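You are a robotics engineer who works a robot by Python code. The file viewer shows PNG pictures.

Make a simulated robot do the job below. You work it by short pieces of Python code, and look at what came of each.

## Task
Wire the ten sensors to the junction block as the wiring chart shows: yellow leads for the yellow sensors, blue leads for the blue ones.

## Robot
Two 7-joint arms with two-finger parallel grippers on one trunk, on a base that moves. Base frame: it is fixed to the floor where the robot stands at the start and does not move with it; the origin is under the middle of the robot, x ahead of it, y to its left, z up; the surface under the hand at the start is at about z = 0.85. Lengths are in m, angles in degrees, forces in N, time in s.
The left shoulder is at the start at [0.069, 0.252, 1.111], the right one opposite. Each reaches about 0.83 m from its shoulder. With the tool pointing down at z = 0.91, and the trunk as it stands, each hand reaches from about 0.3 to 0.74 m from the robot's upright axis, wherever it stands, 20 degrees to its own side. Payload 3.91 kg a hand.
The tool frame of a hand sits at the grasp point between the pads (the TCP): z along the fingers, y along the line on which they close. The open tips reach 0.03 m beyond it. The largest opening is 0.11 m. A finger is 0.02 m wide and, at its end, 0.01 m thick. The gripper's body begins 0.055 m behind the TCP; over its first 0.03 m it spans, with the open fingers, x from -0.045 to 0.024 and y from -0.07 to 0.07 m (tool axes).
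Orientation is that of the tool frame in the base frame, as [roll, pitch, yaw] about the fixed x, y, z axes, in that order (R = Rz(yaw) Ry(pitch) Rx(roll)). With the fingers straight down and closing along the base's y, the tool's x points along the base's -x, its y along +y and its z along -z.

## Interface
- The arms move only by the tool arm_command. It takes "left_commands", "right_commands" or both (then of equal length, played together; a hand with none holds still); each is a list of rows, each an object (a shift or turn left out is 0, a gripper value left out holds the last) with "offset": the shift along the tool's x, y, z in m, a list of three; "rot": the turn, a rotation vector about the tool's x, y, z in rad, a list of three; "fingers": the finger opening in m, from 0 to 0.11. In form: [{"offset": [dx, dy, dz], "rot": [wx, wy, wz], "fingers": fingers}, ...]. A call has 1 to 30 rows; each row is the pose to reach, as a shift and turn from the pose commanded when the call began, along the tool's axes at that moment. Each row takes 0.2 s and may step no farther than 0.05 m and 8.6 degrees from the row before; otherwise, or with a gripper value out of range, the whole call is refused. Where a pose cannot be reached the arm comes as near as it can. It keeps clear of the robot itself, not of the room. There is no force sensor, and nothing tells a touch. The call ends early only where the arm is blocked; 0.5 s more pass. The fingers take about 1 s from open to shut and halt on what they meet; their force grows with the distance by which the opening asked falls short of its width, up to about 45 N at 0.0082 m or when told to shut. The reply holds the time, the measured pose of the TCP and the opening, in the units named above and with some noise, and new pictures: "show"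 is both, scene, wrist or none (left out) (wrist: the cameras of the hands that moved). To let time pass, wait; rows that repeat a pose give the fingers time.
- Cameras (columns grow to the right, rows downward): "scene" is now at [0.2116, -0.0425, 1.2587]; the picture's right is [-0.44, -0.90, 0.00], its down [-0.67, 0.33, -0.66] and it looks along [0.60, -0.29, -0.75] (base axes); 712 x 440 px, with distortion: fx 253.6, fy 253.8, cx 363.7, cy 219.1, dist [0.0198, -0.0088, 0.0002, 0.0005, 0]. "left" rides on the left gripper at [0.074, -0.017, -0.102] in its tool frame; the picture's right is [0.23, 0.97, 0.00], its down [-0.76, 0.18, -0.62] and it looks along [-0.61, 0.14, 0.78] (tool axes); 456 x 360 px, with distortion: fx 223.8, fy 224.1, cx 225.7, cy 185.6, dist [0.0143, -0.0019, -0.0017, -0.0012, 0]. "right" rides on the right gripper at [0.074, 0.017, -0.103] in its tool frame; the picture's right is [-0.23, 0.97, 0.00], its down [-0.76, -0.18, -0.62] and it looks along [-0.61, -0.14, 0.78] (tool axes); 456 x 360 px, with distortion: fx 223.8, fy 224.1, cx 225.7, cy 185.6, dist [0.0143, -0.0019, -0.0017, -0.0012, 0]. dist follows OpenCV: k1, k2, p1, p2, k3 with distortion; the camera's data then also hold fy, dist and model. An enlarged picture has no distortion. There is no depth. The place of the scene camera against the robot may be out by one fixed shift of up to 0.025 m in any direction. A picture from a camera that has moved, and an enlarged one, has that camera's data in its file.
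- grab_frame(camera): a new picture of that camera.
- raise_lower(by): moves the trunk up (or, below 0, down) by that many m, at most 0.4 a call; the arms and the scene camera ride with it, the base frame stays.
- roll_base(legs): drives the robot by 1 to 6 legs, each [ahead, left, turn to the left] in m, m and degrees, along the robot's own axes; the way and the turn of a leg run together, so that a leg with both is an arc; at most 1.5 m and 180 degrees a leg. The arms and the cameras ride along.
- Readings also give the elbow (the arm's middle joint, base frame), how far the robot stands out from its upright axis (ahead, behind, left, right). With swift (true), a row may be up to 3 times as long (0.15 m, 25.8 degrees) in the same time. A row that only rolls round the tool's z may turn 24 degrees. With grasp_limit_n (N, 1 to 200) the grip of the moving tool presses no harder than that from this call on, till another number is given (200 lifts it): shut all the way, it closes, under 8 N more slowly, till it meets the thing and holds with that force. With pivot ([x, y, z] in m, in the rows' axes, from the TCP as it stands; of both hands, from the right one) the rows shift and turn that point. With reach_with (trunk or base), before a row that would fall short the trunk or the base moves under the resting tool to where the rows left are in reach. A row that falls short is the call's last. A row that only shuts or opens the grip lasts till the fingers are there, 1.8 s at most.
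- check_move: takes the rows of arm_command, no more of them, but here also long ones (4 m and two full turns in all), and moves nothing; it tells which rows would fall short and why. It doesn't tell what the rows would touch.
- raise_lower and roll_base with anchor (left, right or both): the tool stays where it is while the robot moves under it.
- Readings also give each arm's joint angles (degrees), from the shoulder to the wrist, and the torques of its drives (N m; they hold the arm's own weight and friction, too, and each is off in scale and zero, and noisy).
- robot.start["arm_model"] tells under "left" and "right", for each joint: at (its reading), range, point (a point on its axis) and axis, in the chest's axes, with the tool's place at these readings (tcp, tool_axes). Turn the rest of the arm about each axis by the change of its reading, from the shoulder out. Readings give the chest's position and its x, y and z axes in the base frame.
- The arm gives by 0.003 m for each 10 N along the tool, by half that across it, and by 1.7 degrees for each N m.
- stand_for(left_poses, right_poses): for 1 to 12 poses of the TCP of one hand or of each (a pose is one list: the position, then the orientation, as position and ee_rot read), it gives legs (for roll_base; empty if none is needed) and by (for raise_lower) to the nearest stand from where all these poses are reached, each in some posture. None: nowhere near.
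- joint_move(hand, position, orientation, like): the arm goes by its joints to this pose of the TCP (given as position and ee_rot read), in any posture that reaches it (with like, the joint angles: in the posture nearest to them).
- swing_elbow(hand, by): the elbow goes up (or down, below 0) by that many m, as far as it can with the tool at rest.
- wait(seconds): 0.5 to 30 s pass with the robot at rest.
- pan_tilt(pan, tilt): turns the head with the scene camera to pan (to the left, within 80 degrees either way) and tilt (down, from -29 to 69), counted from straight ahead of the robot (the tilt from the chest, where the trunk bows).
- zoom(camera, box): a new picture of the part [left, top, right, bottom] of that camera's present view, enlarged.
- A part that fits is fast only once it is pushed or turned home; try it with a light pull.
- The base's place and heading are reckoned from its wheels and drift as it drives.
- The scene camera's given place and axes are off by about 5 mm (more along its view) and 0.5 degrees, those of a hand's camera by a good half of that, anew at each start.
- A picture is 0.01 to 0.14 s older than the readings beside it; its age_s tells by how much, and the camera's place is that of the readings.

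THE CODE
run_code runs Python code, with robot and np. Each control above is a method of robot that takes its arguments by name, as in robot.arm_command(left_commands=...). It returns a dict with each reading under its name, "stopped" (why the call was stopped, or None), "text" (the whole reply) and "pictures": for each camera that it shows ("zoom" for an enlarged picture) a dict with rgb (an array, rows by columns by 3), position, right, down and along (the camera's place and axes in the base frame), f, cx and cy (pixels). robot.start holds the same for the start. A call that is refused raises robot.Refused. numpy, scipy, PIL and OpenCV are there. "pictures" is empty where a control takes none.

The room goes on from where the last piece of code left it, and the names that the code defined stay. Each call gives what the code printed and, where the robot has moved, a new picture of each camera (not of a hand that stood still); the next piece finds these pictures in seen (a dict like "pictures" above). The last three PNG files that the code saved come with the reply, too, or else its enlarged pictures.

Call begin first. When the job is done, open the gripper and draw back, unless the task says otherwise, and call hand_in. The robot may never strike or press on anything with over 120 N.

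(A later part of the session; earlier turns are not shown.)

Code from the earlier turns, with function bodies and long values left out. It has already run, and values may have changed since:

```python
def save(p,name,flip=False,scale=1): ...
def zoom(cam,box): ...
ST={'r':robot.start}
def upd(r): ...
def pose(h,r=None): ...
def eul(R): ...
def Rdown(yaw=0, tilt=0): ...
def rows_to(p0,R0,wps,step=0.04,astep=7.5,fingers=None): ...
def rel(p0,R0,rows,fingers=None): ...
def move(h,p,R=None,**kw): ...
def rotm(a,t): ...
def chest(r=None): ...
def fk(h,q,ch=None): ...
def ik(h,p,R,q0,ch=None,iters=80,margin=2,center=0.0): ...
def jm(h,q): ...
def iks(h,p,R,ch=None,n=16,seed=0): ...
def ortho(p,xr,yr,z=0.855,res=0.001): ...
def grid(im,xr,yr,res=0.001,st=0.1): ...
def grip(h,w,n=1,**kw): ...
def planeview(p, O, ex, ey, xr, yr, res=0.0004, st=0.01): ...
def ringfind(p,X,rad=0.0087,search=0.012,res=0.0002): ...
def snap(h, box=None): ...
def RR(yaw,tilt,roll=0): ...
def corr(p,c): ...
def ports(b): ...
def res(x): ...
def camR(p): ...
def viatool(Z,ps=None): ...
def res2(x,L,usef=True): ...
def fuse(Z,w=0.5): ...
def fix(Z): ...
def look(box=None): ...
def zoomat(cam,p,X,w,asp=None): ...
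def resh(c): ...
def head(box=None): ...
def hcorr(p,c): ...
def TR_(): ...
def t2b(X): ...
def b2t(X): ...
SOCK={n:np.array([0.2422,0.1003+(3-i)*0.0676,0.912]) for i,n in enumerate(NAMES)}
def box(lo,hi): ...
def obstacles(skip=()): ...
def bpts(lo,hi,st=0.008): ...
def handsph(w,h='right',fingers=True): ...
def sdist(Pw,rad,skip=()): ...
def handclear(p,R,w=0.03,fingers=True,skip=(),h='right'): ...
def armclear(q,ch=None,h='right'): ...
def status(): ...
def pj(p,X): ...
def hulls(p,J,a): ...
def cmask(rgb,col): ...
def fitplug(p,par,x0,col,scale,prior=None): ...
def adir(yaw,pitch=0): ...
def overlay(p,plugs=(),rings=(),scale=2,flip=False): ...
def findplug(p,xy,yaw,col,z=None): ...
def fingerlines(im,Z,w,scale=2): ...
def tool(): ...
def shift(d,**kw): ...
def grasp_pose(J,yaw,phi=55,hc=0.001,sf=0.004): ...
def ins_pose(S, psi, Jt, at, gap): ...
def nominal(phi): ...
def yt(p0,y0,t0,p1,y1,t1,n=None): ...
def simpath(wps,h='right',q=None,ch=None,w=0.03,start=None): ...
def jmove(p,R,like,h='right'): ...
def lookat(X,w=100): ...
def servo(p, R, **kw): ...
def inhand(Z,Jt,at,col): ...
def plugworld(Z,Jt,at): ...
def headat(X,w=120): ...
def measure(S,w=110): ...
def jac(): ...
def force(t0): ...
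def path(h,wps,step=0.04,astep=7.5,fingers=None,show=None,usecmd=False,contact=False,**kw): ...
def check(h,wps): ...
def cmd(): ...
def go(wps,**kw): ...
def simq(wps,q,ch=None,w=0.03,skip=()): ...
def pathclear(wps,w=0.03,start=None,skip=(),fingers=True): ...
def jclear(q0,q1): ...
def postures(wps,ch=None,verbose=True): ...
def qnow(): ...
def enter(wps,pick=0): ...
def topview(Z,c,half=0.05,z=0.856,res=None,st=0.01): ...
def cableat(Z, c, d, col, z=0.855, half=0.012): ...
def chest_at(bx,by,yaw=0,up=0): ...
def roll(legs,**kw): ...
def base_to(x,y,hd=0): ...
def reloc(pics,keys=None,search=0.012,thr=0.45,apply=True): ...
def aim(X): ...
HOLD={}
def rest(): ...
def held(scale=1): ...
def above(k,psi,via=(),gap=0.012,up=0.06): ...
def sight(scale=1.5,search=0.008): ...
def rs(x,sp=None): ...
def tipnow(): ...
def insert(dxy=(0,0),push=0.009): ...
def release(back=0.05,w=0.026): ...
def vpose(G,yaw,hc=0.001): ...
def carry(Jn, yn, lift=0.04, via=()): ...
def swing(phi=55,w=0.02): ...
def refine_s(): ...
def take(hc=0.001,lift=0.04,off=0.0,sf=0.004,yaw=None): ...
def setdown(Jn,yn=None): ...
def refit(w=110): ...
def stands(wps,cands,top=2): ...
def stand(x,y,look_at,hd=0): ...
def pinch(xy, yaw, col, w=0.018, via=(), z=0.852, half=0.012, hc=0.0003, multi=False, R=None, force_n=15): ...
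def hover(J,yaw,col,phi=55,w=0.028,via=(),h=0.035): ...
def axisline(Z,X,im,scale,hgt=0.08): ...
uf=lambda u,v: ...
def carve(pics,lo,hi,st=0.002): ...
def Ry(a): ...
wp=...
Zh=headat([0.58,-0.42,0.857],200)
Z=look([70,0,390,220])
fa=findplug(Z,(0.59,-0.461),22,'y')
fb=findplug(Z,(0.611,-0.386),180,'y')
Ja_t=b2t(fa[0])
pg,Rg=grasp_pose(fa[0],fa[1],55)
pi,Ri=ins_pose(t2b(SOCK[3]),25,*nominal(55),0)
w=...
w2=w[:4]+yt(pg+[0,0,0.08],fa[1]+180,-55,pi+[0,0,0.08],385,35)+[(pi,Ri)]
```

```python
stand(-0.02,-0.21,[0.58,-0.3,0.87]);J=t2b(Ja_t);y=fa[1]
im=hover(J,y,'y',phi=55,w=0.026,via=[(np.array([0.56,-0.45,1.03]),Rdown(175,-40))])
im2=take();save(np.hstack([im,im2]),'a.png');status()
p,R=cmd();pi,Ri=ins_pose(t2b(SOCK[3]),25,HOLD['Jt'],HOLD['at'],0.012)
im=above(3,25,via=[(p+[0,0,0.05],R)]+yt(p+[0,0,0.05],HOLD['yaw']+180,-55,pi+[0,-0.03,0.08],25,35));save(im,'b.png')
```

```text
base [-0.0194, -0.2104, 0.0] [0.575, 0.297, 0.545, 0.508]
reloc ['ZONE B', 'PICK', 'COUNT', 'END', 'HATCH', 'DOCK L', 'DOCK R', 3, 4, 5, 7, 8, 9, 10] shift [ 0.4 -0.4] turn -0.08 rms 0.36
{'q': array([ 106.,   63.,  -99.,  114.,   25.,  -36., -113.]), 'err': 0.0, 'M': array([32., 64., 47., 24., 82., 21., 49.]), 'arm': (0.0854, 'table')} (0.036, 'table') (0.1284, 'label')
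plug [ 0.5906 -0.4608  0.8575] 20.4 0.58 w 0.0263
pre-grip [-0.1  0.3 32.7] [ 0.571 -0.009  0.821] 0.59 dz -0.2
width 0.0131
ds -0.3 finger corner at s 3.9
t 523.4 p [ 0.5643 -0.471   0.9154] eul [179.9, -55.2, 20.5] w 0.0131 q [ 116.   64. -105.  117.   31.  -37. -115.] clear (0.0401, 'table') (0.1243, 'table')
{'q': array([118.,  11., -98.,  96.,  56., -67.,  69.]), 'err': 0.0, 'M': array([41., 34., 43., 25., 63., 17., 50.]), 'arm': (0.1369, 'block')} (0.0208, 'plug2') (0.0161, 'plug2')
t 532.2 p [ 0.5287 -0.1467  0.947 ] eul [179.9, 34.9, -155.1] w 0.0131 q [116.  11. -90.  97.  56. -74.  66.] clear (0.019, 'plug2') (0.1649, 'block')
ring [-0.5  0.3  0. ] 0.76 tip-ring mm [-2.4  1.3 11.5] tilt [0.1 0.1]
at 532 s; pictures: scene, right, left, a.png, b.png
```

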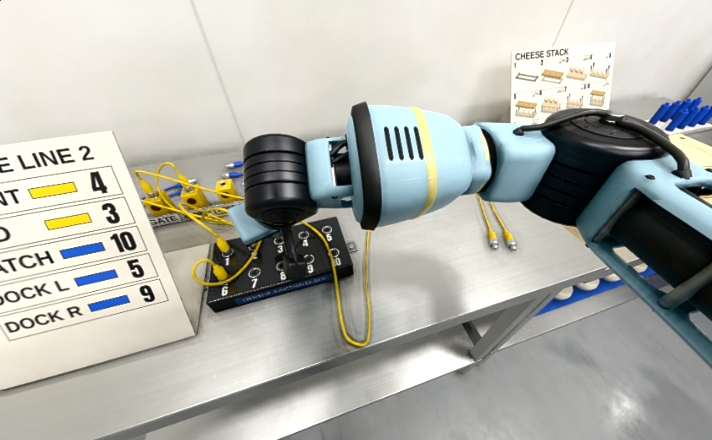

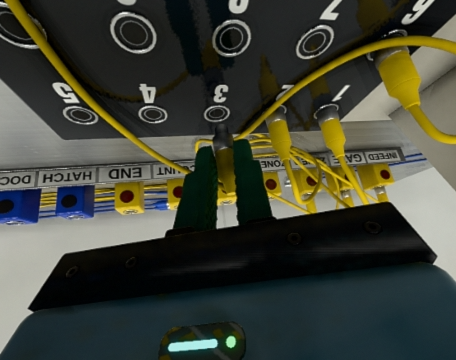

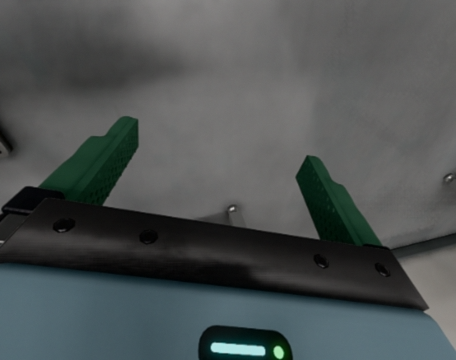

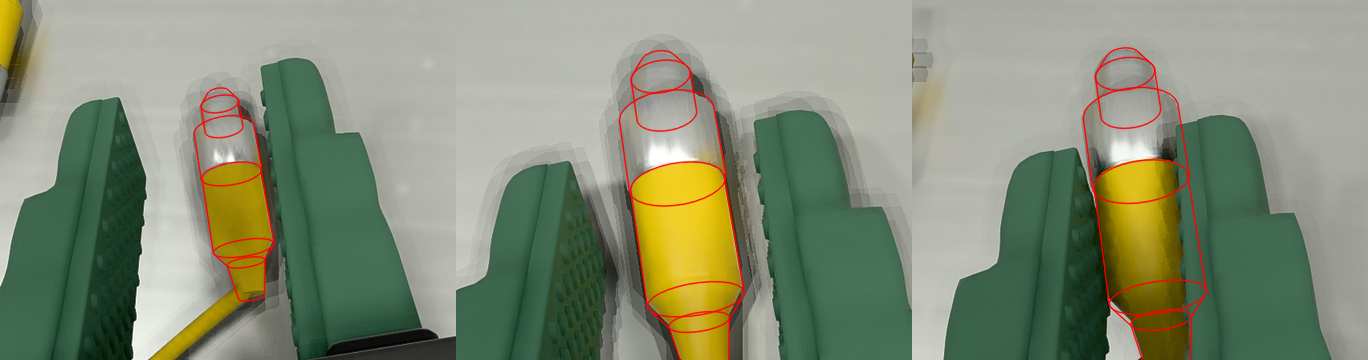

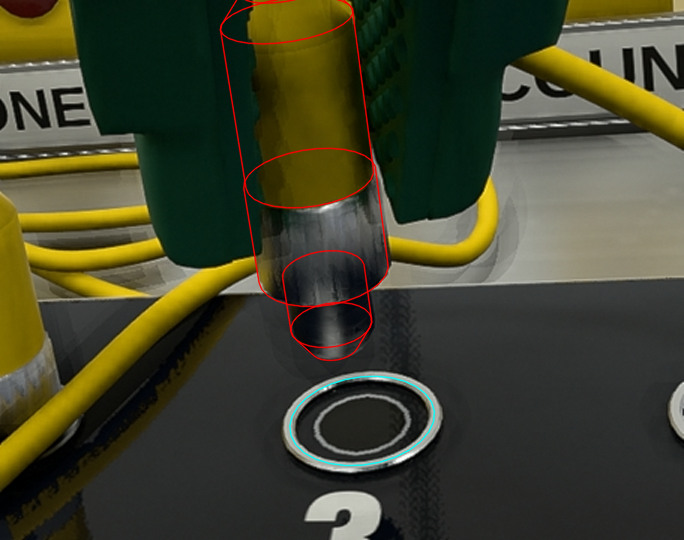

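```python
im1=insert();im2=release(w=0.024);status()
p,R=cmd()
go([(p+[-0.02,-0.02,0.07],R),(np.array([0.56,-0.4,1.05]),Rdown(20,0))],fingers=0.1);rest()
Z=look([70,0,390,220]);im3=topview(Z,(0.6,-0.39),0.09,st=0.02,res=0.0005)
save(np.hstack([im1,im2,im3[:360,:360]]),'a.png');status()
```

```text
('in', [0.0, -0.4, -5.1], [-0.3, 1.4, 6.8])
('push', [1.4, -0.4, -11.5], [-0.5, 0.7, 15.5])
('pull', [0.6, -0.3, -10.6], [1.6, 1.9, -2.6])
seated and fast: True
t 541.0 p [ 0.5066 -0.1621  0.9637] eul [-179.9, 34.8, -154.8] w 0.0243 q [119.  14. -90. 104.  58. -76.  69.] clear (0.022, 'plug3') (0.1856, 'block')
t 543.6 p [ 0.5576 -0.399   1.0502] eul [-179.9, 0.1, -160.2] w 0.0999 q [ 127.   31.  -82.   80.   96. -103.   30.] clear (0.156, 'block') (0.239, 'cheese')
at 544 s; pictures: scene, right, a.png
```

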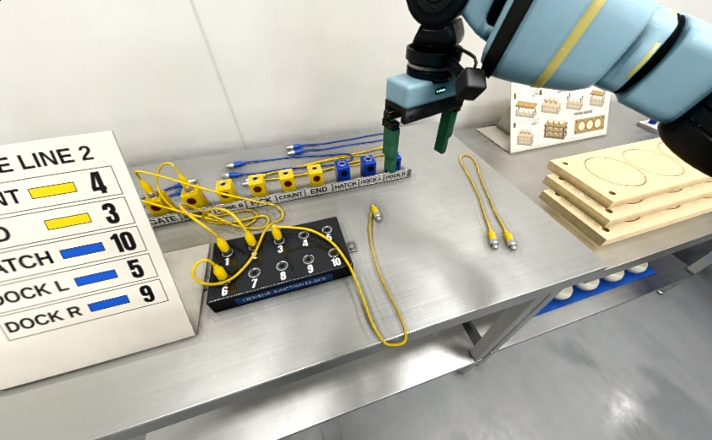

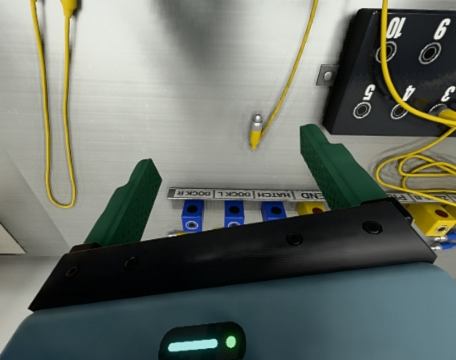

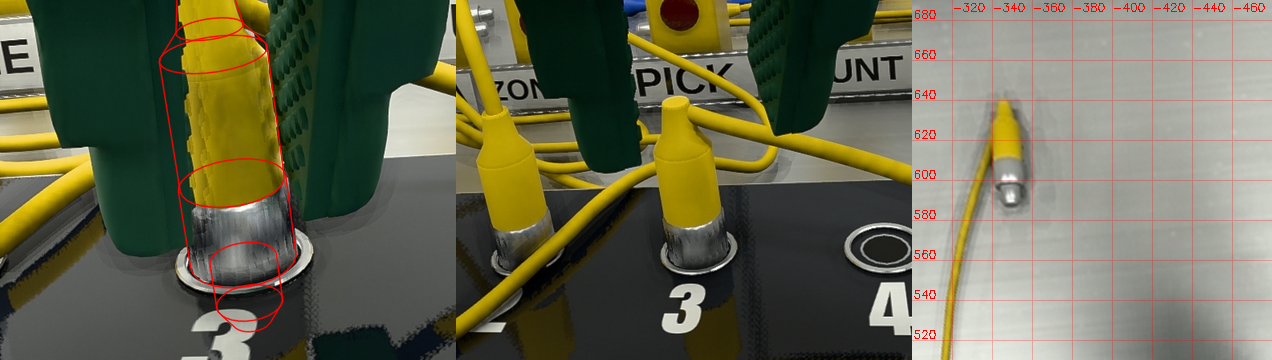

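```python
def swivel(J,y,ynew,col,dpiv=(0,0),w=0.014,s=0.0238,via=(),tool_off=180,lift=0.004,hc=0.001):
    G=J+s*adir(y);pv,Rv=vpose(G,y+tool_off,hc)
    wp=list(via)+[(pv+[0,0,0.1],Rv),(pv+[0,0,0.04],Rv)];print(simq(wp,qnow()),pathclear(wp,0.05),handclear(pv,Rv,w,skip=('table',)))
    go(wp,fingers=0.05,grasp_limit_n=200);rest();Z=lookat(J,130);J,y,sc=findplug(Z,J,y,col);print(J,y,sc)
    im=overlay(Z,[(J,adir(y))],scale=1);y=ynew+((y-ynew+180)%360-180) if abs(y-ynew)>200 else y
    pv,Rv=vpose(J+s*adir(y),y+tool_off,hc);piv=J-0.031*adir(y);n=max(2,int(abs(ynew-y)/15))
    arc=[vpose(piv+np.r_[dpiv,0]*t+(0.031+s)*adir(y+(ynew-y)*t),y+(ynew-y)*t+tool_off,hc+lift) for t in np.linspace(0,1,n+1)]
    c=pathclear(arc,0.012,start=arc[0],skip=('table',));print(c)
    t=check('right',[(pv,Rv)]+arc)
    if c[0]<0.002 or not t.startswith('every'): raise RuntimeError(t)
    grip('right',w);pf,_=tool();servo(np.r_[pv[:2],pf[2]],Rv);servo(pv,Rv,step=0.012)
    r=grip('right',0.0,grasp_limit_n=25);print('width',r['right_grip_width']);err=cmd()[0]-tool()[0]
    go([(p+err,R) for p,R in arc]+[(arc[-1][0]+err-[0,0,lift],arc[-1][1])],step=0.02,astep=6)
    grip('right',w+0.008,grasp_limit_n=200);shift([0,0,0.05],step=0.02)
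    HOLD.update(J=piv+np.r_[dpiv,0]+0.031*adir(ynew),yaw=ynew,col=col);return im
J,y,sc=findplug(Z,(0.61,-0.349),186,'y');print(J,y,sc);Jt_=b2t(J)
stand(0.04,-0.15,[0.6,-0.3,0.87])
im=swivel(t2b(Jt_),y,318,'y',dpiv=(-0.005,-0.03))
rest();save(np.hstack([im,look()['rgb']]),'a.png');status()
```

```text
[ 0.6073 -0.3474  0.8575] 182.34678921312113 0.42
base [0.037, -0.1496, -0.2] [0.629, 0.297, 0.545, 0.472]
reloc ['ZONE B', 'PICK', 'COUNT', 'END', 'HATCH', 'DOCK L', 'DOCK R', 4, 5, 8, 9, 10] shift [-0.   0.2] turn 0.0 rms 0.36
{'q': array([119.,  38., -92.,  94.,  91., -88.,  53.]), 'err': 0.0, 'M': array([ 44.,  58.,  55.,  50.,  68.,  16., 119.]), 'arm': (0.193, 'block')} (0.041, 'table') (0.0582, 'block')
[ 0.6066 -0.3489  0.8575] 184.109162340309 0.45
(0.0271, 'DOCK L')
width 0.0081
t 560.4 p [ 0.674  -0.4138  0.9318] eul [179.9, -0.3, -41.9] w 0.0224 q [ 118.   33.  -88.   67.   89.  -91. -104.] clear (0.0382, 'label') (0.1679, 'DOCK R')
at 560 s; pictures: scene, right, left, a.png
```

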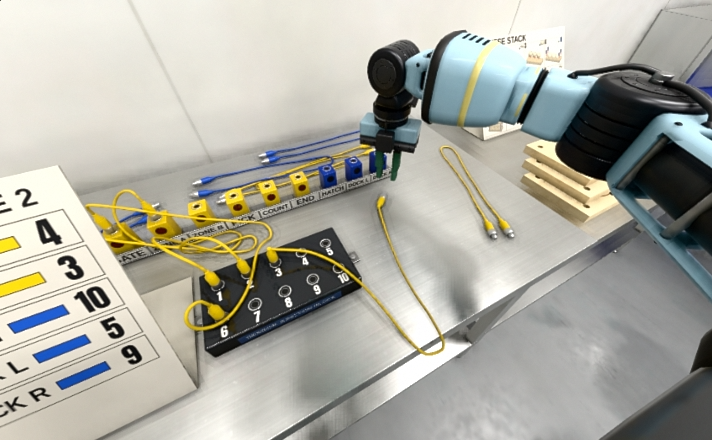

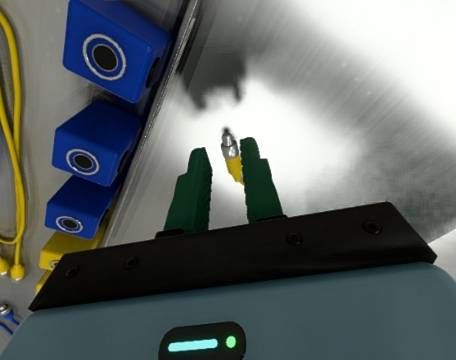

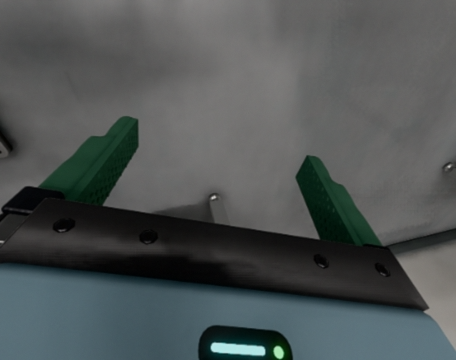

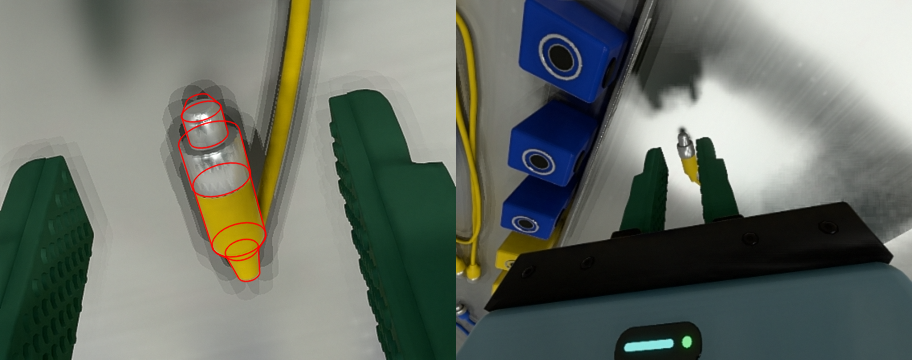

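```python
Z=lookat(HOLD['J'],130);J,y,sc=findplug(Z,HOLD['J'],-38,'y');print(J,y,sc)
im=hover(J,y,'y',phi=55,w=0.026)
im2=take();save(np.hstack([im,im2]),'a.png');status()
p,R=cmd()
wp=[(p+[-0.03,0.0,0.06],R)]+yt(p+[-0.03,0.0,0.06],HOLD['yaw']+180,-55,[0.6,-0.3,1.27],70,35)
print(simq(wp,qnow()),pathclear(wp,0.014));go(wp,step=0.03)
stand(0.12,-0.06,[0.65,-0.2,0.95]);status()
```

```text
[ 0.6547 -0.3966  0.8575] -41.056300820261114 0.44
{'q': array([ 119.,   29., -114.,  102.,   37.,  -96.,  -57.]), 'err': 0.0, 'M': array([42., 52., 33., 37., 82., 15., 76.]), 'arm': (0.0505, 'block')} (0.036, 'table') (0.0358, 'block')
plug [ 0.6547 -0.3962  0.8575] -41.1 0.58 w 0.0261
pre-grip [-0.2  0.3 32.6] [0.574 0.013 0.819] 0.58 dz -0.1
width 0.0126
ds 1.5 finger corner at s 2.2
t 567.0 p [ 0.6342 -0.3777  0.916 ] eul [-179.8, -55.1, -41.2] w 0.0135 q [ 121.   31. -109.  105.   39.  -99.  -61.] clear (0.0406, 'table') (0.0896, 'block')
{'q': array([146.,  35., -79.,  73., 120., -89., -21.]), 'err': 0.0, 'M': array([ 23.,  51.,  39.,  31.,  43.,  10., 111.]), 'arm': (0.1192, 'block')} (0.0551, 'table')
base [0.1216, -0.062, 0.1] [0.611, 0.296, 0.546, 0.486]
reloc ['ZONE B', 'PICK', 'COUNT', 'END', 'HATCH', 'DOCK L', 'DOCK R', 4, 5, 9, 10] shift [-0.7  0.5] turn 0.06 rms 0.29
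t 575.1 p [ 0.6825 -0.2112  1.2709] eul [179.7, 34.8, -109.9] w 0.013 q [148.  35. -82.  73. 122. -88. -22.] clear (0.2552, 'chart') (0.2353, 'table')
at 575 s; pictures: scene, right, left, a.png
```

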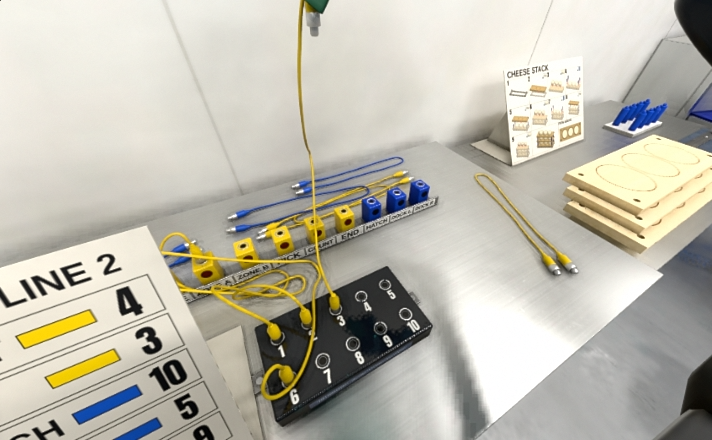

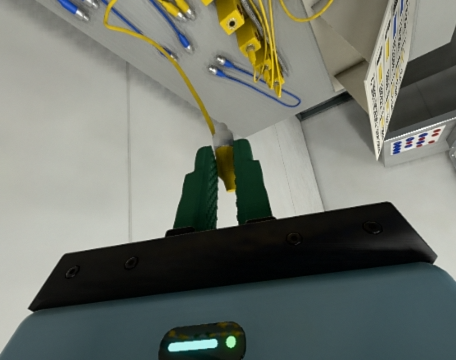

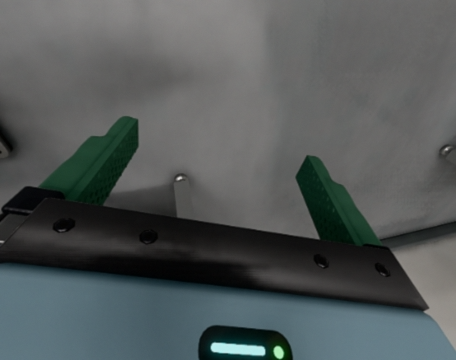

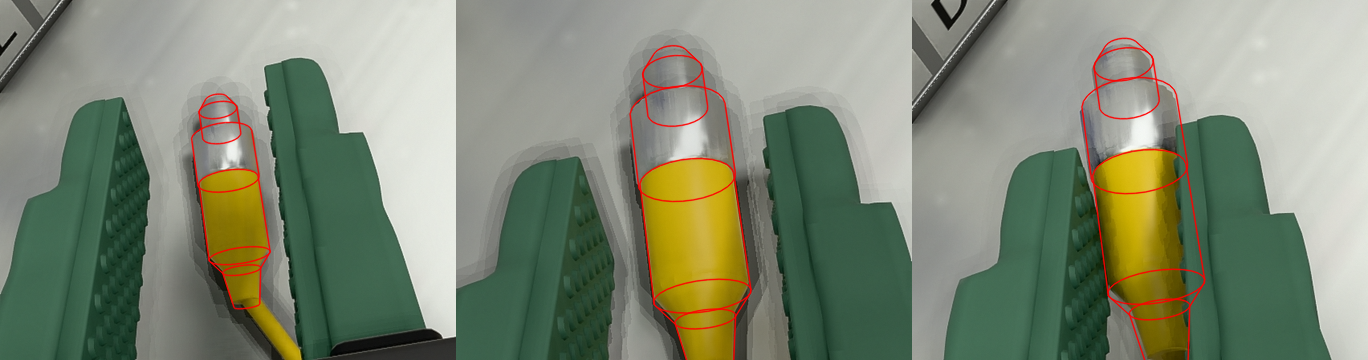

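```python
go([(np.array([0.66,-0.17,1.2]),Rdown(95,35))],step=0.02)
p,R=tool();aim(p+[0,0,-0.05]);Jw=p+R@HOLD['Jt']
Z=lookat(Jw,100);Hh=headat(Jw,120);pl=plugworld(Z,HOLD['Jt'],HOLD['at'])
save(overlay(Z,[pl],scale=1.6,flip=True),'a.png');save(fingerlines(overlay(Hh,[pl],scale=1.4),dict(Hh,tool=Z['tool']),0.0135,1.4),'b.png');print(ST['r']['right_grip_width'])
```

```text
0.013
at 578 s; pictures: scene, right, a.png, b.png
```

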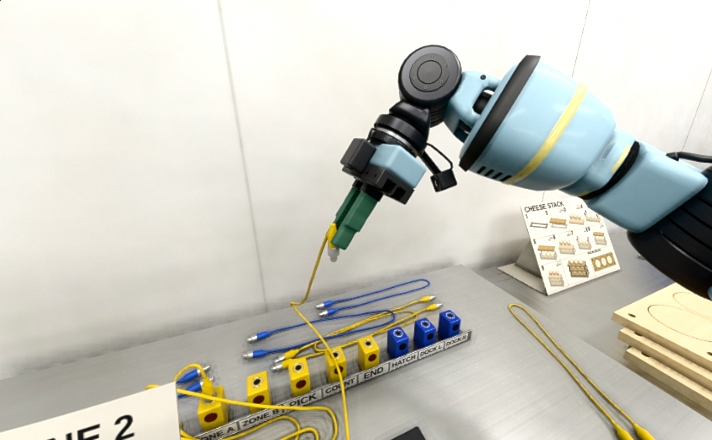

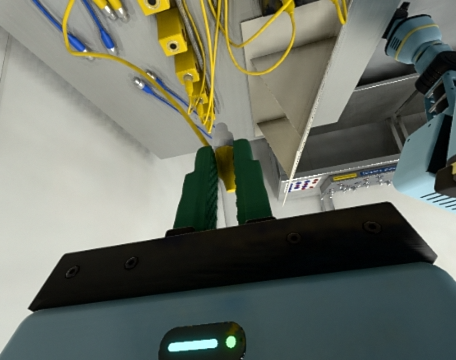

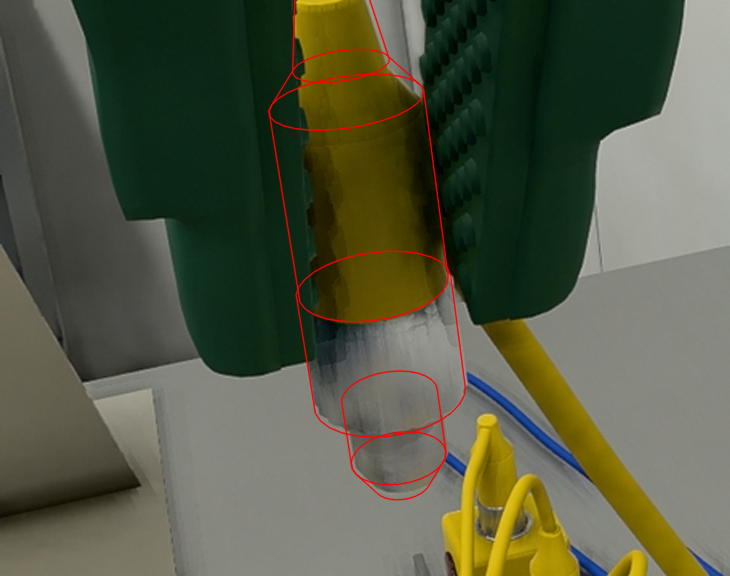

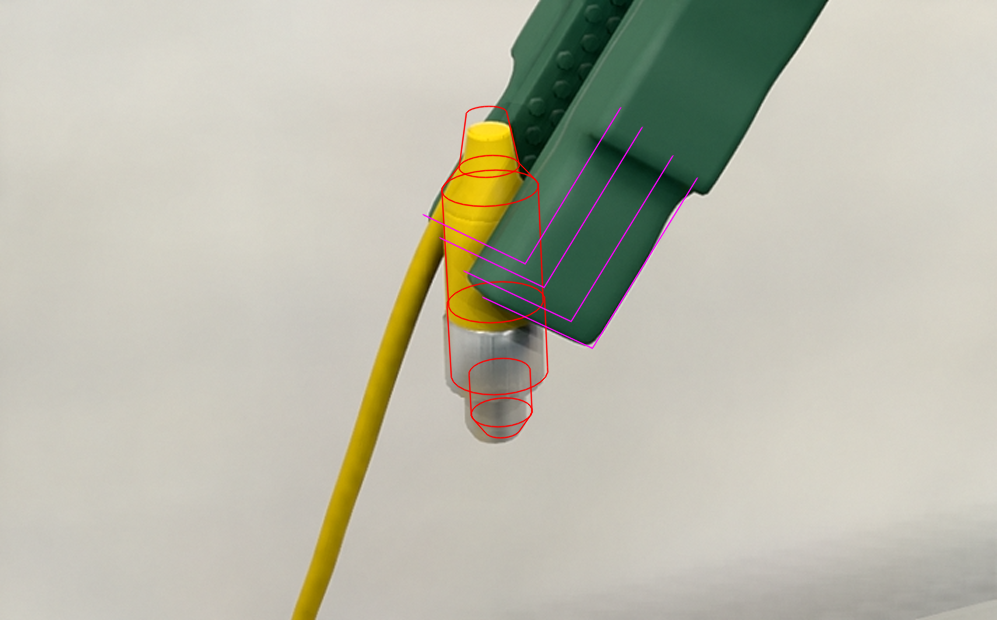

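```python
HOLD['Jt']=HOLD['Jt']-0.0007*np.array([0.819,0,-0.574])
wp=[(np.array([0.6,-0.17,1.17]),Rdown(95,35)),(np.array([0.6,-0.17,1.08]),Rdown(95,35))]
print(simq(wp,qnow()),pathclear(wp,0.014));go(wp,step=0.02);aim([0.65,-0.18,0.92])
save(headat([0.66,-0.15,0.93],300),'a.png',scale=1.2)
```

```text
{'q': array([125.,  45., -77., 105., 118., -76., -33.]), 'err': 0.0, 'M': array([ 33.,  60.,  70.,  39.,  38.,  29., 136.]), 'arm': (0.2151, 'table')} (0.1238, 'plug3')
at 583 s; pictures: scene, right, a.png
```

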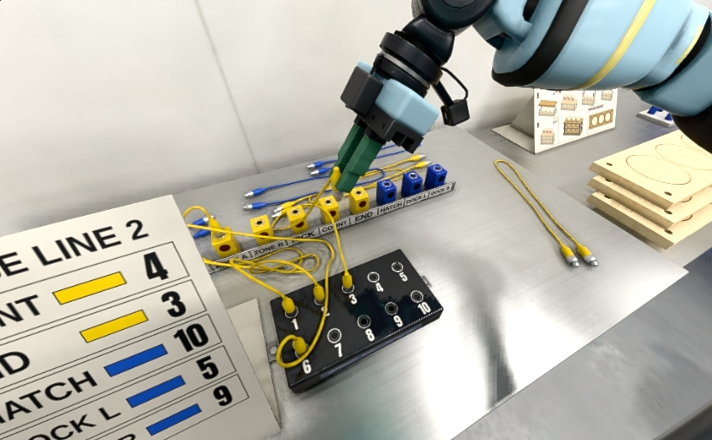

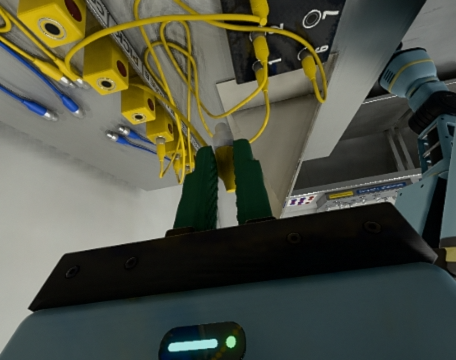

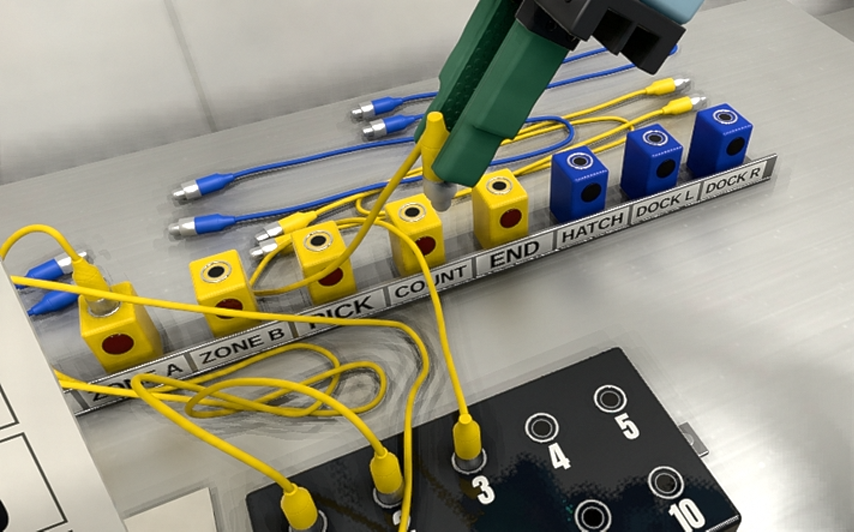

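```python
wp=[(np.array([0.66,-0.15,1.16]),Rdown(95,35)),(np.array([0.66,-0.17,1.3]),Rdown(85,35)),(np.array([0.54,-0.24,1.27]),Rdown(85,35))]
print(simq(wp,qnow()),pathclear(wp,0.014),check('right',wp));go(wp,step=0.02);rest();a=head()
wp=[(np.array([0.49,-0.24,1.14]),Rdown(90,35)),(np.array([0.5,-0.23,1.04]),Rdown(90,35))]
print(simq(wp,qnow()),pathclear(wp,0.014),check('right',wp));go(wp,step=0.02);rest()
save(a,'a.png')
```

```text
{'q': array([141.,  49., -63.,  99., 129., -95., -16.]), 'err': 0.0, 'M': array([ 25.,  50.,  66.,  45.,  35.,  18., 133.]), 'arm': (0.2265, 'table')} (0.1387, 'plug3') every row is in reach
{'q': array([119.,  66., -75., 131., 115., -69., -25.]), 'err': 0.0, 'M': array([ 26.,  77.,  72.,  13.,  32.,  27., 147.]), 'arm': (0.2088, 'table')} (0.1104, 'plug3') every row is in reach
at 592 s; pictures: scene, right, a.png
```

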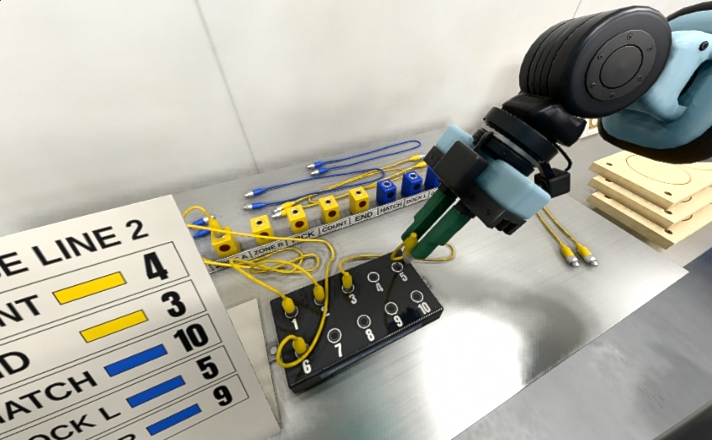

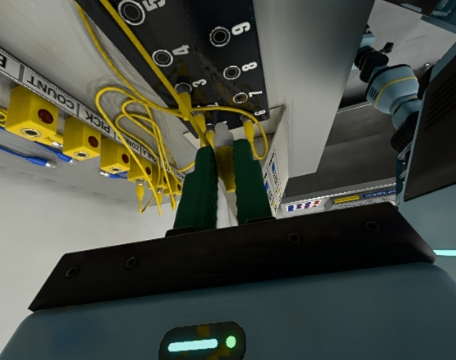

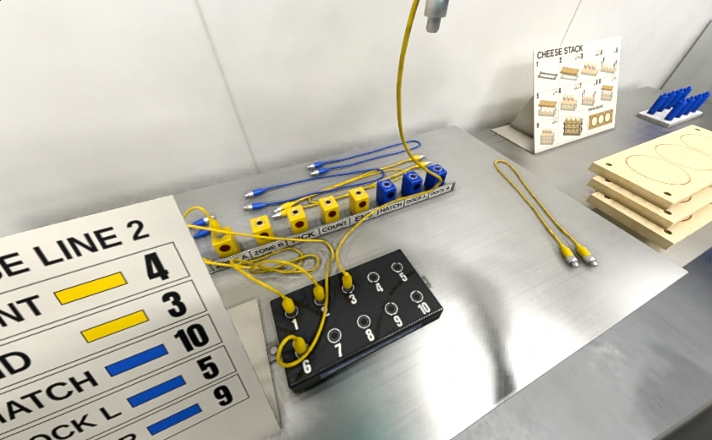

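```python
im=above('END',85,via=[(np.array([0.62,-0.24,1.03]),Rdown(90,35)),(np.array([0.71,-0.25,1.02]),Rdown(85,35))],up=0.03);save(im,'a.png')
```

```text
{'q': array([111.,  41., -82.,  76., 112., -70., -54.]), 'err': 0.0, 'M': array([ 44.,  64.,  62.,  19.,  47.,  40., 118.]), 'arm': (0.1357, 'DOCK L')} (0.0318, 'END') (0.0348, 'HATCH')
t 595.9 p [ 0.7373 -0.2453  0.975 ] eul [179.7, 35.0, -95.0] w 0.013 q [117.  41. -86.  76. 116. -71. -54.] clear (0.0316, 'END') (0.1674, 'DOCK L')
ring [1.2 0.1 0. ] 0.77 tip-ring mm [-0.2 -0.7 12.4] tilt [-0.3 -0. ]
at 596 s; pictures: scene, right, a.png
```

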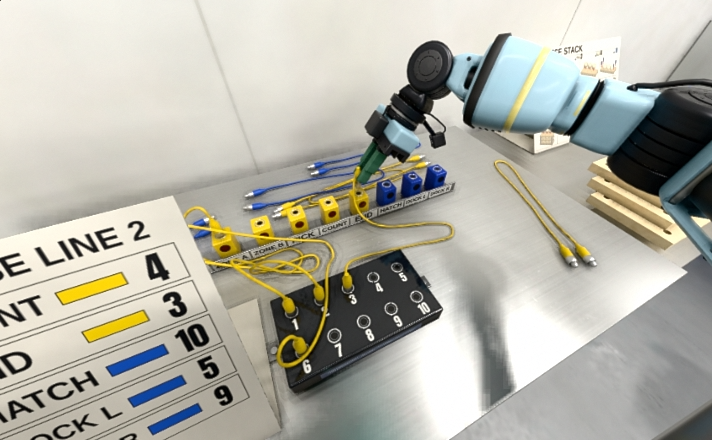

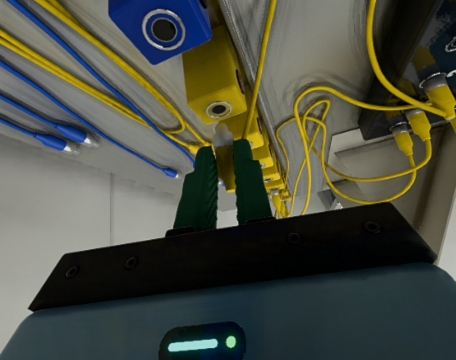

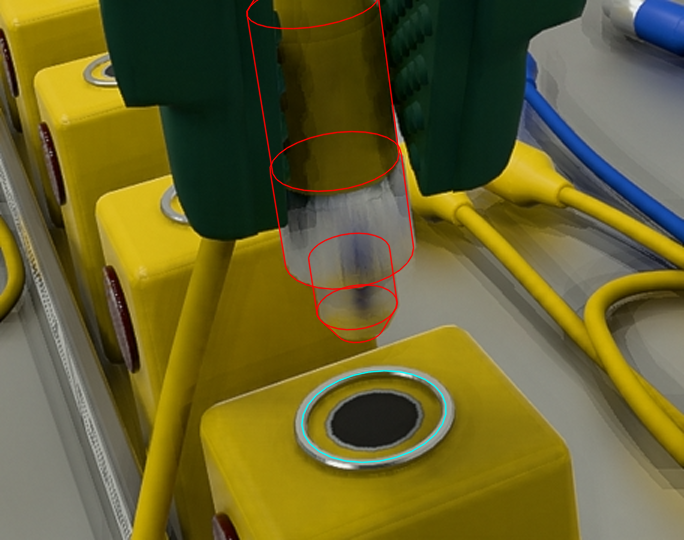

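```python
im1=insert();im2=release(w=0.026);status()
p,R=cmd()
go([(p+[-0.02,-0.02,0.07],R),(np.array([0.64,-0.42,1.08]),Rdown(10,0))],fingers=0.1)
stand(-0.04,-0.22,[0.52,-0.4,0.87])
go([(np.array([0.48,-0.58,1.0]),Rdown(-10,-10))]);rest();status()
Z=look([70,0,390,220]);im3=topview(Z,(0.48,-0.58),0.072,st=0.02,res=0.0004)
save(np.hstack([im1,im2,im3[:360,:360]]),'a.png')
```

```text
[('in', [-0.3, 1.7, -1.7], [-1.0, -0.2, 13.8])]
Traceback (most recent call last):
  File "code105", line 2, in <module>
    im1=insert();im2=release(w=0.026);status()
  File "code53", line 15, in insert
    shift([0,0,0.0106+0.008],step=0.006,contact=True);print(log);raise RuntimeError('did not enter')
                                                                 ^^^^^^^^^^^^^^^^^^^^^^^^^^^^^^^^^^^
RuntimeError: did not enter
at 600 s; pictures: scene, right
```

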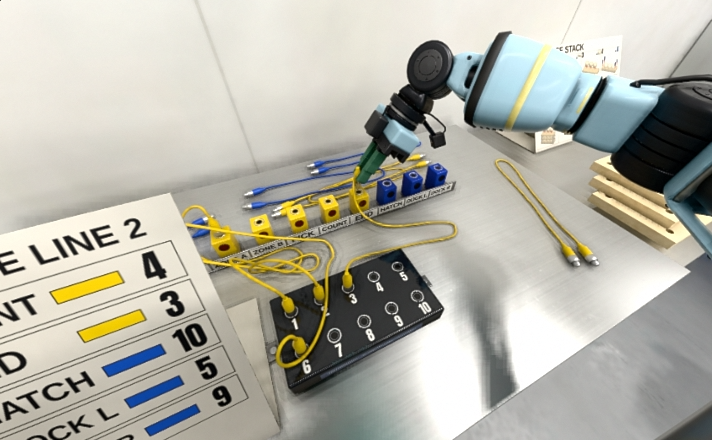

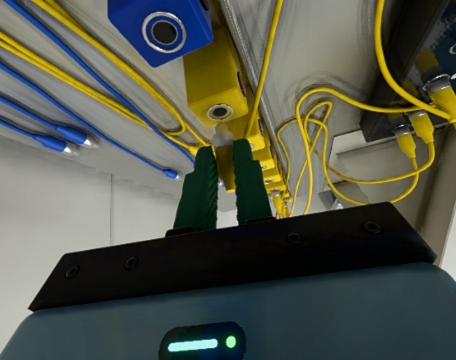

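```python
im=sight(1.2);Hh=headat(HOLD['S']+[0,0,0.02],70);Yh,sc=ringfind(Hh,HOLD['Y'],search=0.006);print((Yh-HOLD['Y'])*1000,sc)
pl=plugworld(HOLD['Z'],HOLD['Jt'],HOLD['at'])
save(overlay(Hh,[(pl[0]+Yh-HOLD['Y'],pl[1])],[Yh],scale=1.5),'b.png');save(im,'a.png')
```

```text
ring [-0.4 -1.3  0. ] 0.79 tip-ring mm [0.7 1.8 8.3] tilt [0. 0.]
[-0.353   1.3933  0.    ] 0.6980486512184143
at 600 s; pictures: b.png, a.png
```

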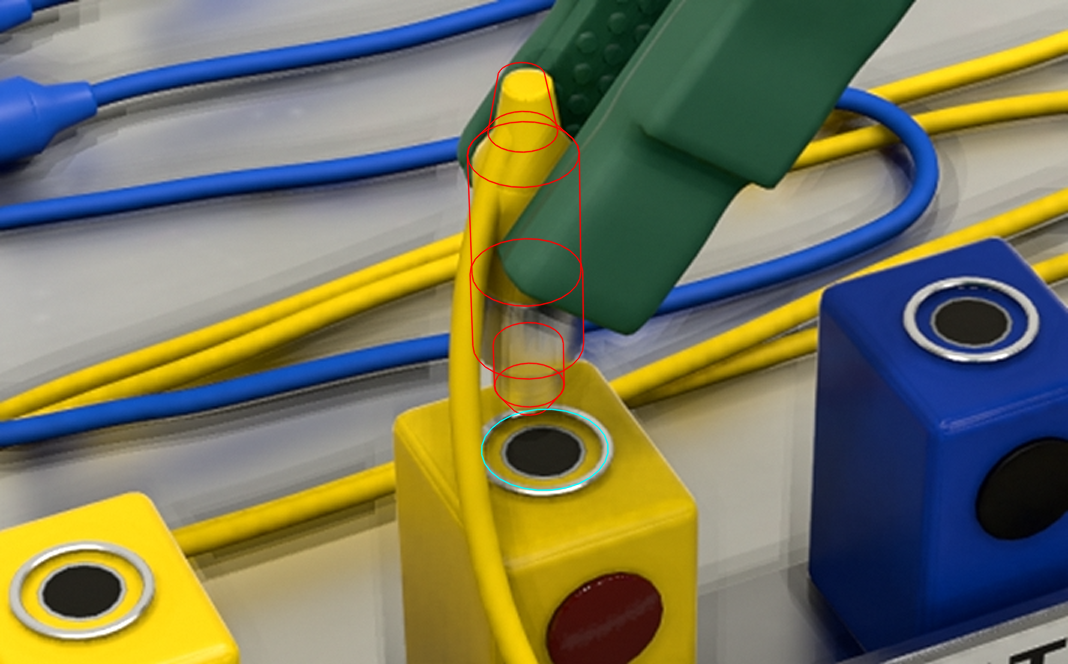

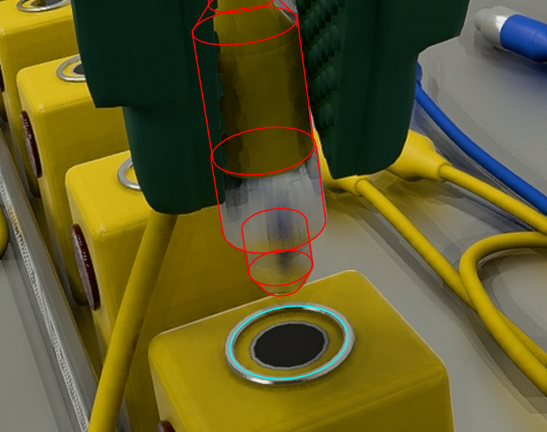

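```python
def insert(dxy=(0,0),push=0.009,tries=((0,0),(-0.0015,0),(0.0015,0))):
    E=[];Ys=[];Zs=[]
    def meas():
        Z=lookat(HOLD['S']+[0,0,0.02],110);Y,sc=ringfind(Z,HOLD['Y'],search=0.005);J,a=plugworld(Z,HOLD['Jt'],HOLD['at']);T=J+0.022*a
        Zs.append(T[2]-cmd()[0][2])
        if sc>0.55: E.append((T-Y-cmd()[0])[:2]);Ys.append(Y)
    if HOLD['sc']<0.55: raise RuntimeError('ring not sure')
    E.append((HOLD['T']-HOLD['Y']-cmd()[0])[:2]);Ys.append(HOLD['Y']);Zs.append(HOLD['T'][2]-cmd()[0][2]);zs0=HOLD['S'][2]
    def goto(gap,o=(0,0)):
        go([(np.r_[-np.mean(E,0)+dxy+o,zs0+gap-np.mean(Zs)],cmd()[1])],step=0.005,contact=True);rest()
    for gap in (0.012,0.009,0.006): goto(gap);meas()
    print('sightings',((np.array(E)-np.mean(E,0))*1000).round(1).tolist())
    Y=np.mean(Ys,0);HOLD['Y']=Y;R=cmd()[1];hd=R[:2,2]/np.linalg.norm(R[:2,2]);log=[]
    def rep(n):
        rest();d=(tipnow()-Y)*1000;f=force(t0);log.append((n,d.round(1).tolist(),f.round(1).tolist()));return d,f
    for o in tries:
        goto(0.002,hd*o[0]+np.array([-hd[1],hd[0]])*o[1]);t0=np.array(ST['r']['right_joint torques'])
        shift([0,0,-0.0100],step=0.003,contact=True);d,f=rep('in')
        if d[2]<-3.0 and f[2]<10.5 and np.hypot(*f[:2])<9: break
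        shift([0,0,0.012],step=0.006,contact=True)
    else:
        shift([0,0,0.006],step=0.006,contact=True);print(log);raise RuntimeError('did not enter')
    shift([0,0,-0.0026-push],step=0.003,contact=True);d,f=rep('push')
    if d[2]>-9.2: shift([0,0,-0.004],step=0.003,contact=True);d,f=rep('push2')
    go([(np.r_[cmd()[0][:2],zs0-0.0106+0.0038-np.mean(Zs)],R)],step=0.004,contact=True);d,f=rep('pull')
    Z=lookat(Y+[0,0,0.012],90);im=overlay(Z,[plugworld(Z,HOLD['Jt'],HOLD['at'])],[],flip=True,scale=1)
    shift([0,0,-0.0045],step=0.004,contact=True)
    for l in log: print(l)
    HOLD['ok']=bool(d[2]<-9.0 and f[2]<-2.0);print('seated and fast:',HOLD['ok'])
    return im
im1=insert();im2=release(w=0.026);status();save(np.hstack([im1,im2]),'a.png')
```

```text
sightings [[0.3, 0.4], [0.4, 0.0], [-0.3, -0.4], [-0.4, -0.0]]
('in', [0.7, -0.2, -3.9], [0.4, -0.6, 6.0])
('push', [0.4, 0.3, -10.4], [-1.1, -2.3, 14.9])
('pull', [-0.1, 0.2, -9.8], [-2.9, -3.1, -9.9])
seated and fast: True
t 611.8 p [ 0.7336 -0.2729  0.9935] eul [179.9, 35.0, -94.9] w 0.0264 q [119.  44. -86.  76. 118. -74. -56.] clear (0.0245, 'plugEND') (0.1858, 'DOCK L')
at 612 s; pictures: scene, right, a.png
```

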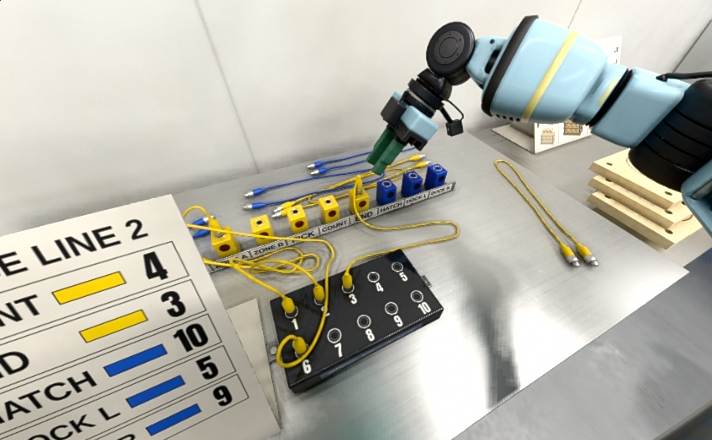

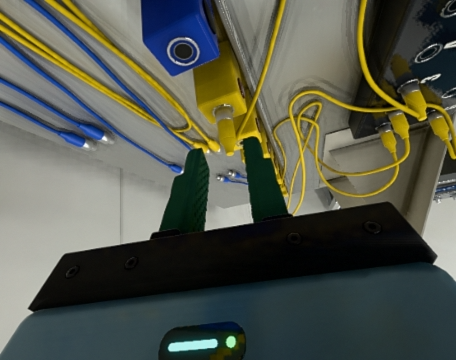

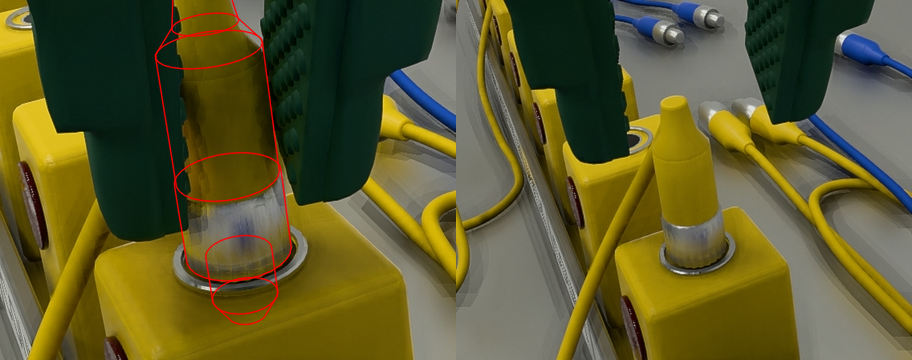

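```python
p,R=cmd()
go([(p+[-0.02,-0.02,0.07],R),(np.array([0.64,-0.42,1.08]),Rdown(10,0))],fingers=0.1)
stand(-0.04,-0.22,[0.52,-0.4,0.87])
go([(np.array([0.48,-0.58,1.0]),Rdown(-10,-10))]);rest();status()
Z=look([70,0,390,220]);save(topview(Z,(0.48,-0.58),0.06,st=0.02,res=0.0003),'a.png')
```

```text
base [-0.0411, -0.2175, 0.1] [0.57, 0.297, 0.545, 0.584]
reloc ['ZONE B', 'PICK', 'COUNT', 'HATCH', 'DOCK L', 'DOCK R', 4, 5, 7, 8, 9, 10] shift [ 1.2 -0. ] turn -0.09 rms 0.33
t 620.2 p [ 0.4806 -0.5811  1.0009] eul [-180.0, -10.1, 170.1] w 0.0991 q [ 136.   55. -104.   88.  107.  -98.   42.] clear (0.1196, 'table') (0.2241, 'cheese')
at 620 s; pictures: scene, right, left, a.png
```

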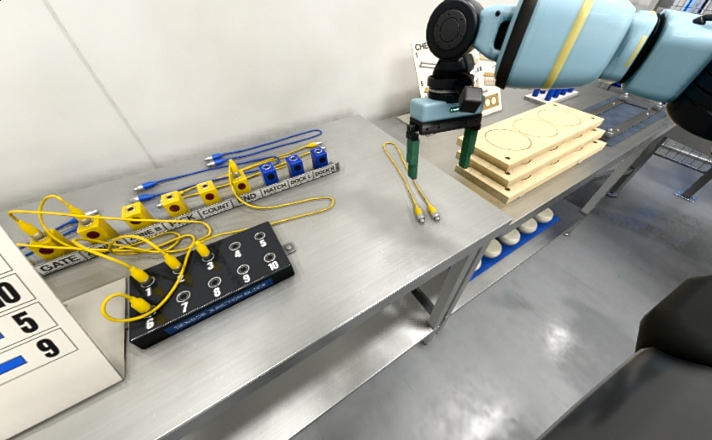

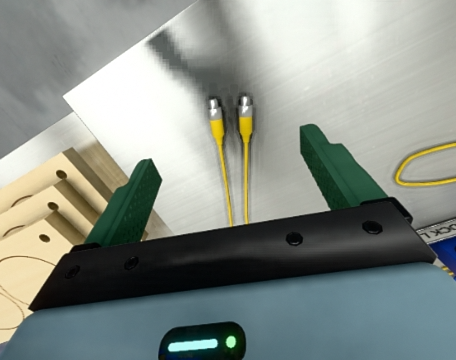

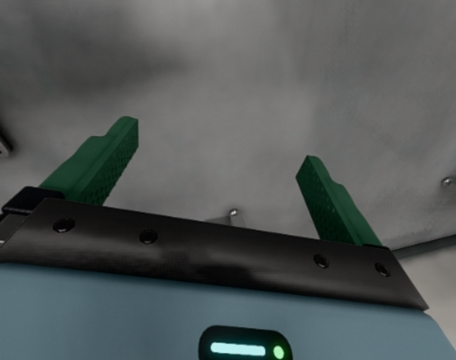

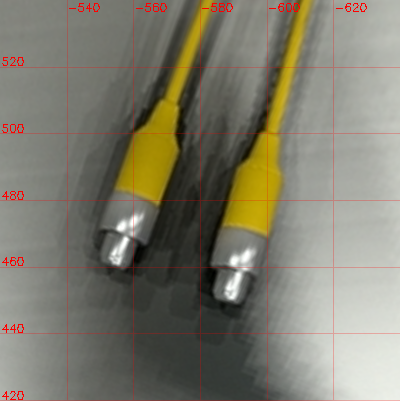

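```python
fa=findplug(Z,(0.479,-0.561),161,'y');fb=findplug(Z,(0.468,-0.592),167,'y');print(fa,fb);Jb_t=b2t(fb[0]);yb=fb[1]
im=hover(fa[0],fa[1],'y',phi=0,w=0.021)
im2=take(sf=0.006,lift=0.02)
carry([0.52,-0.45],78,lift=0.025)
im3=swing(w=0.026);save(np.hstack([im2,im3]),'a.png');status()
```

```text
(array([ 0.4798, -0.5604,  0.8575]), 160.16158925640684, np.float64(0.46)) (array([ 0.4696, -0.5928,  0.8575]), 165.51565805293149, np.float64(0.44))
{'q': array([ 122.,   57., -104.,   97.,   91.,  -79.,   59.]), 'err': 0.0, 'M': array([ 35.,  79.,  43.,  46.,  61.,  22., 113.]), 'arm': (0.1606, 'cheese')} (0.036, 'table') (0.1394, 'cheese')
plug [ 0.4789 -0.5601  0.8575] 160.4 0.43 w 0.0209
pre-grip [ 4.5  0.6 23.6] [ 1.    -0.003 -0.   ] 0.4 dz 0.1
width 0.0134
ds -0.2 finger corner at s 5.7
{'q': array([119.,  42., -98.,  91.,  91., -83., 152.]), 'err': 0.0, 'M': array([44., 65., 42., 46., 71., 31., 20.]), 'arm': (0.1762, 'cheese')} (0.0119, 'table')
{'q': array([ 94.,  61., -79.,  90., 131., -51., 106.]), 'err': 0.0, 'M': array([45., 64., 39., 50., 33., 39., 21.]), 'arm': (0.0853, 'cheese')} (0.1392, 'cheese')
plug [ 0.5136 -0.4473  0.8575] 121.6 0.55
t 634.1 p [ 0.5131 -0.4774  0.8763] eul [179.7, -55.2, 78.1] w 0.0254 q [ 98.  62. -86.  89. 136. -49. 103.] clear (0.0009, 'table') (0.0865, 'table')
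at 634 s; pictures: scene, right, a.png
```

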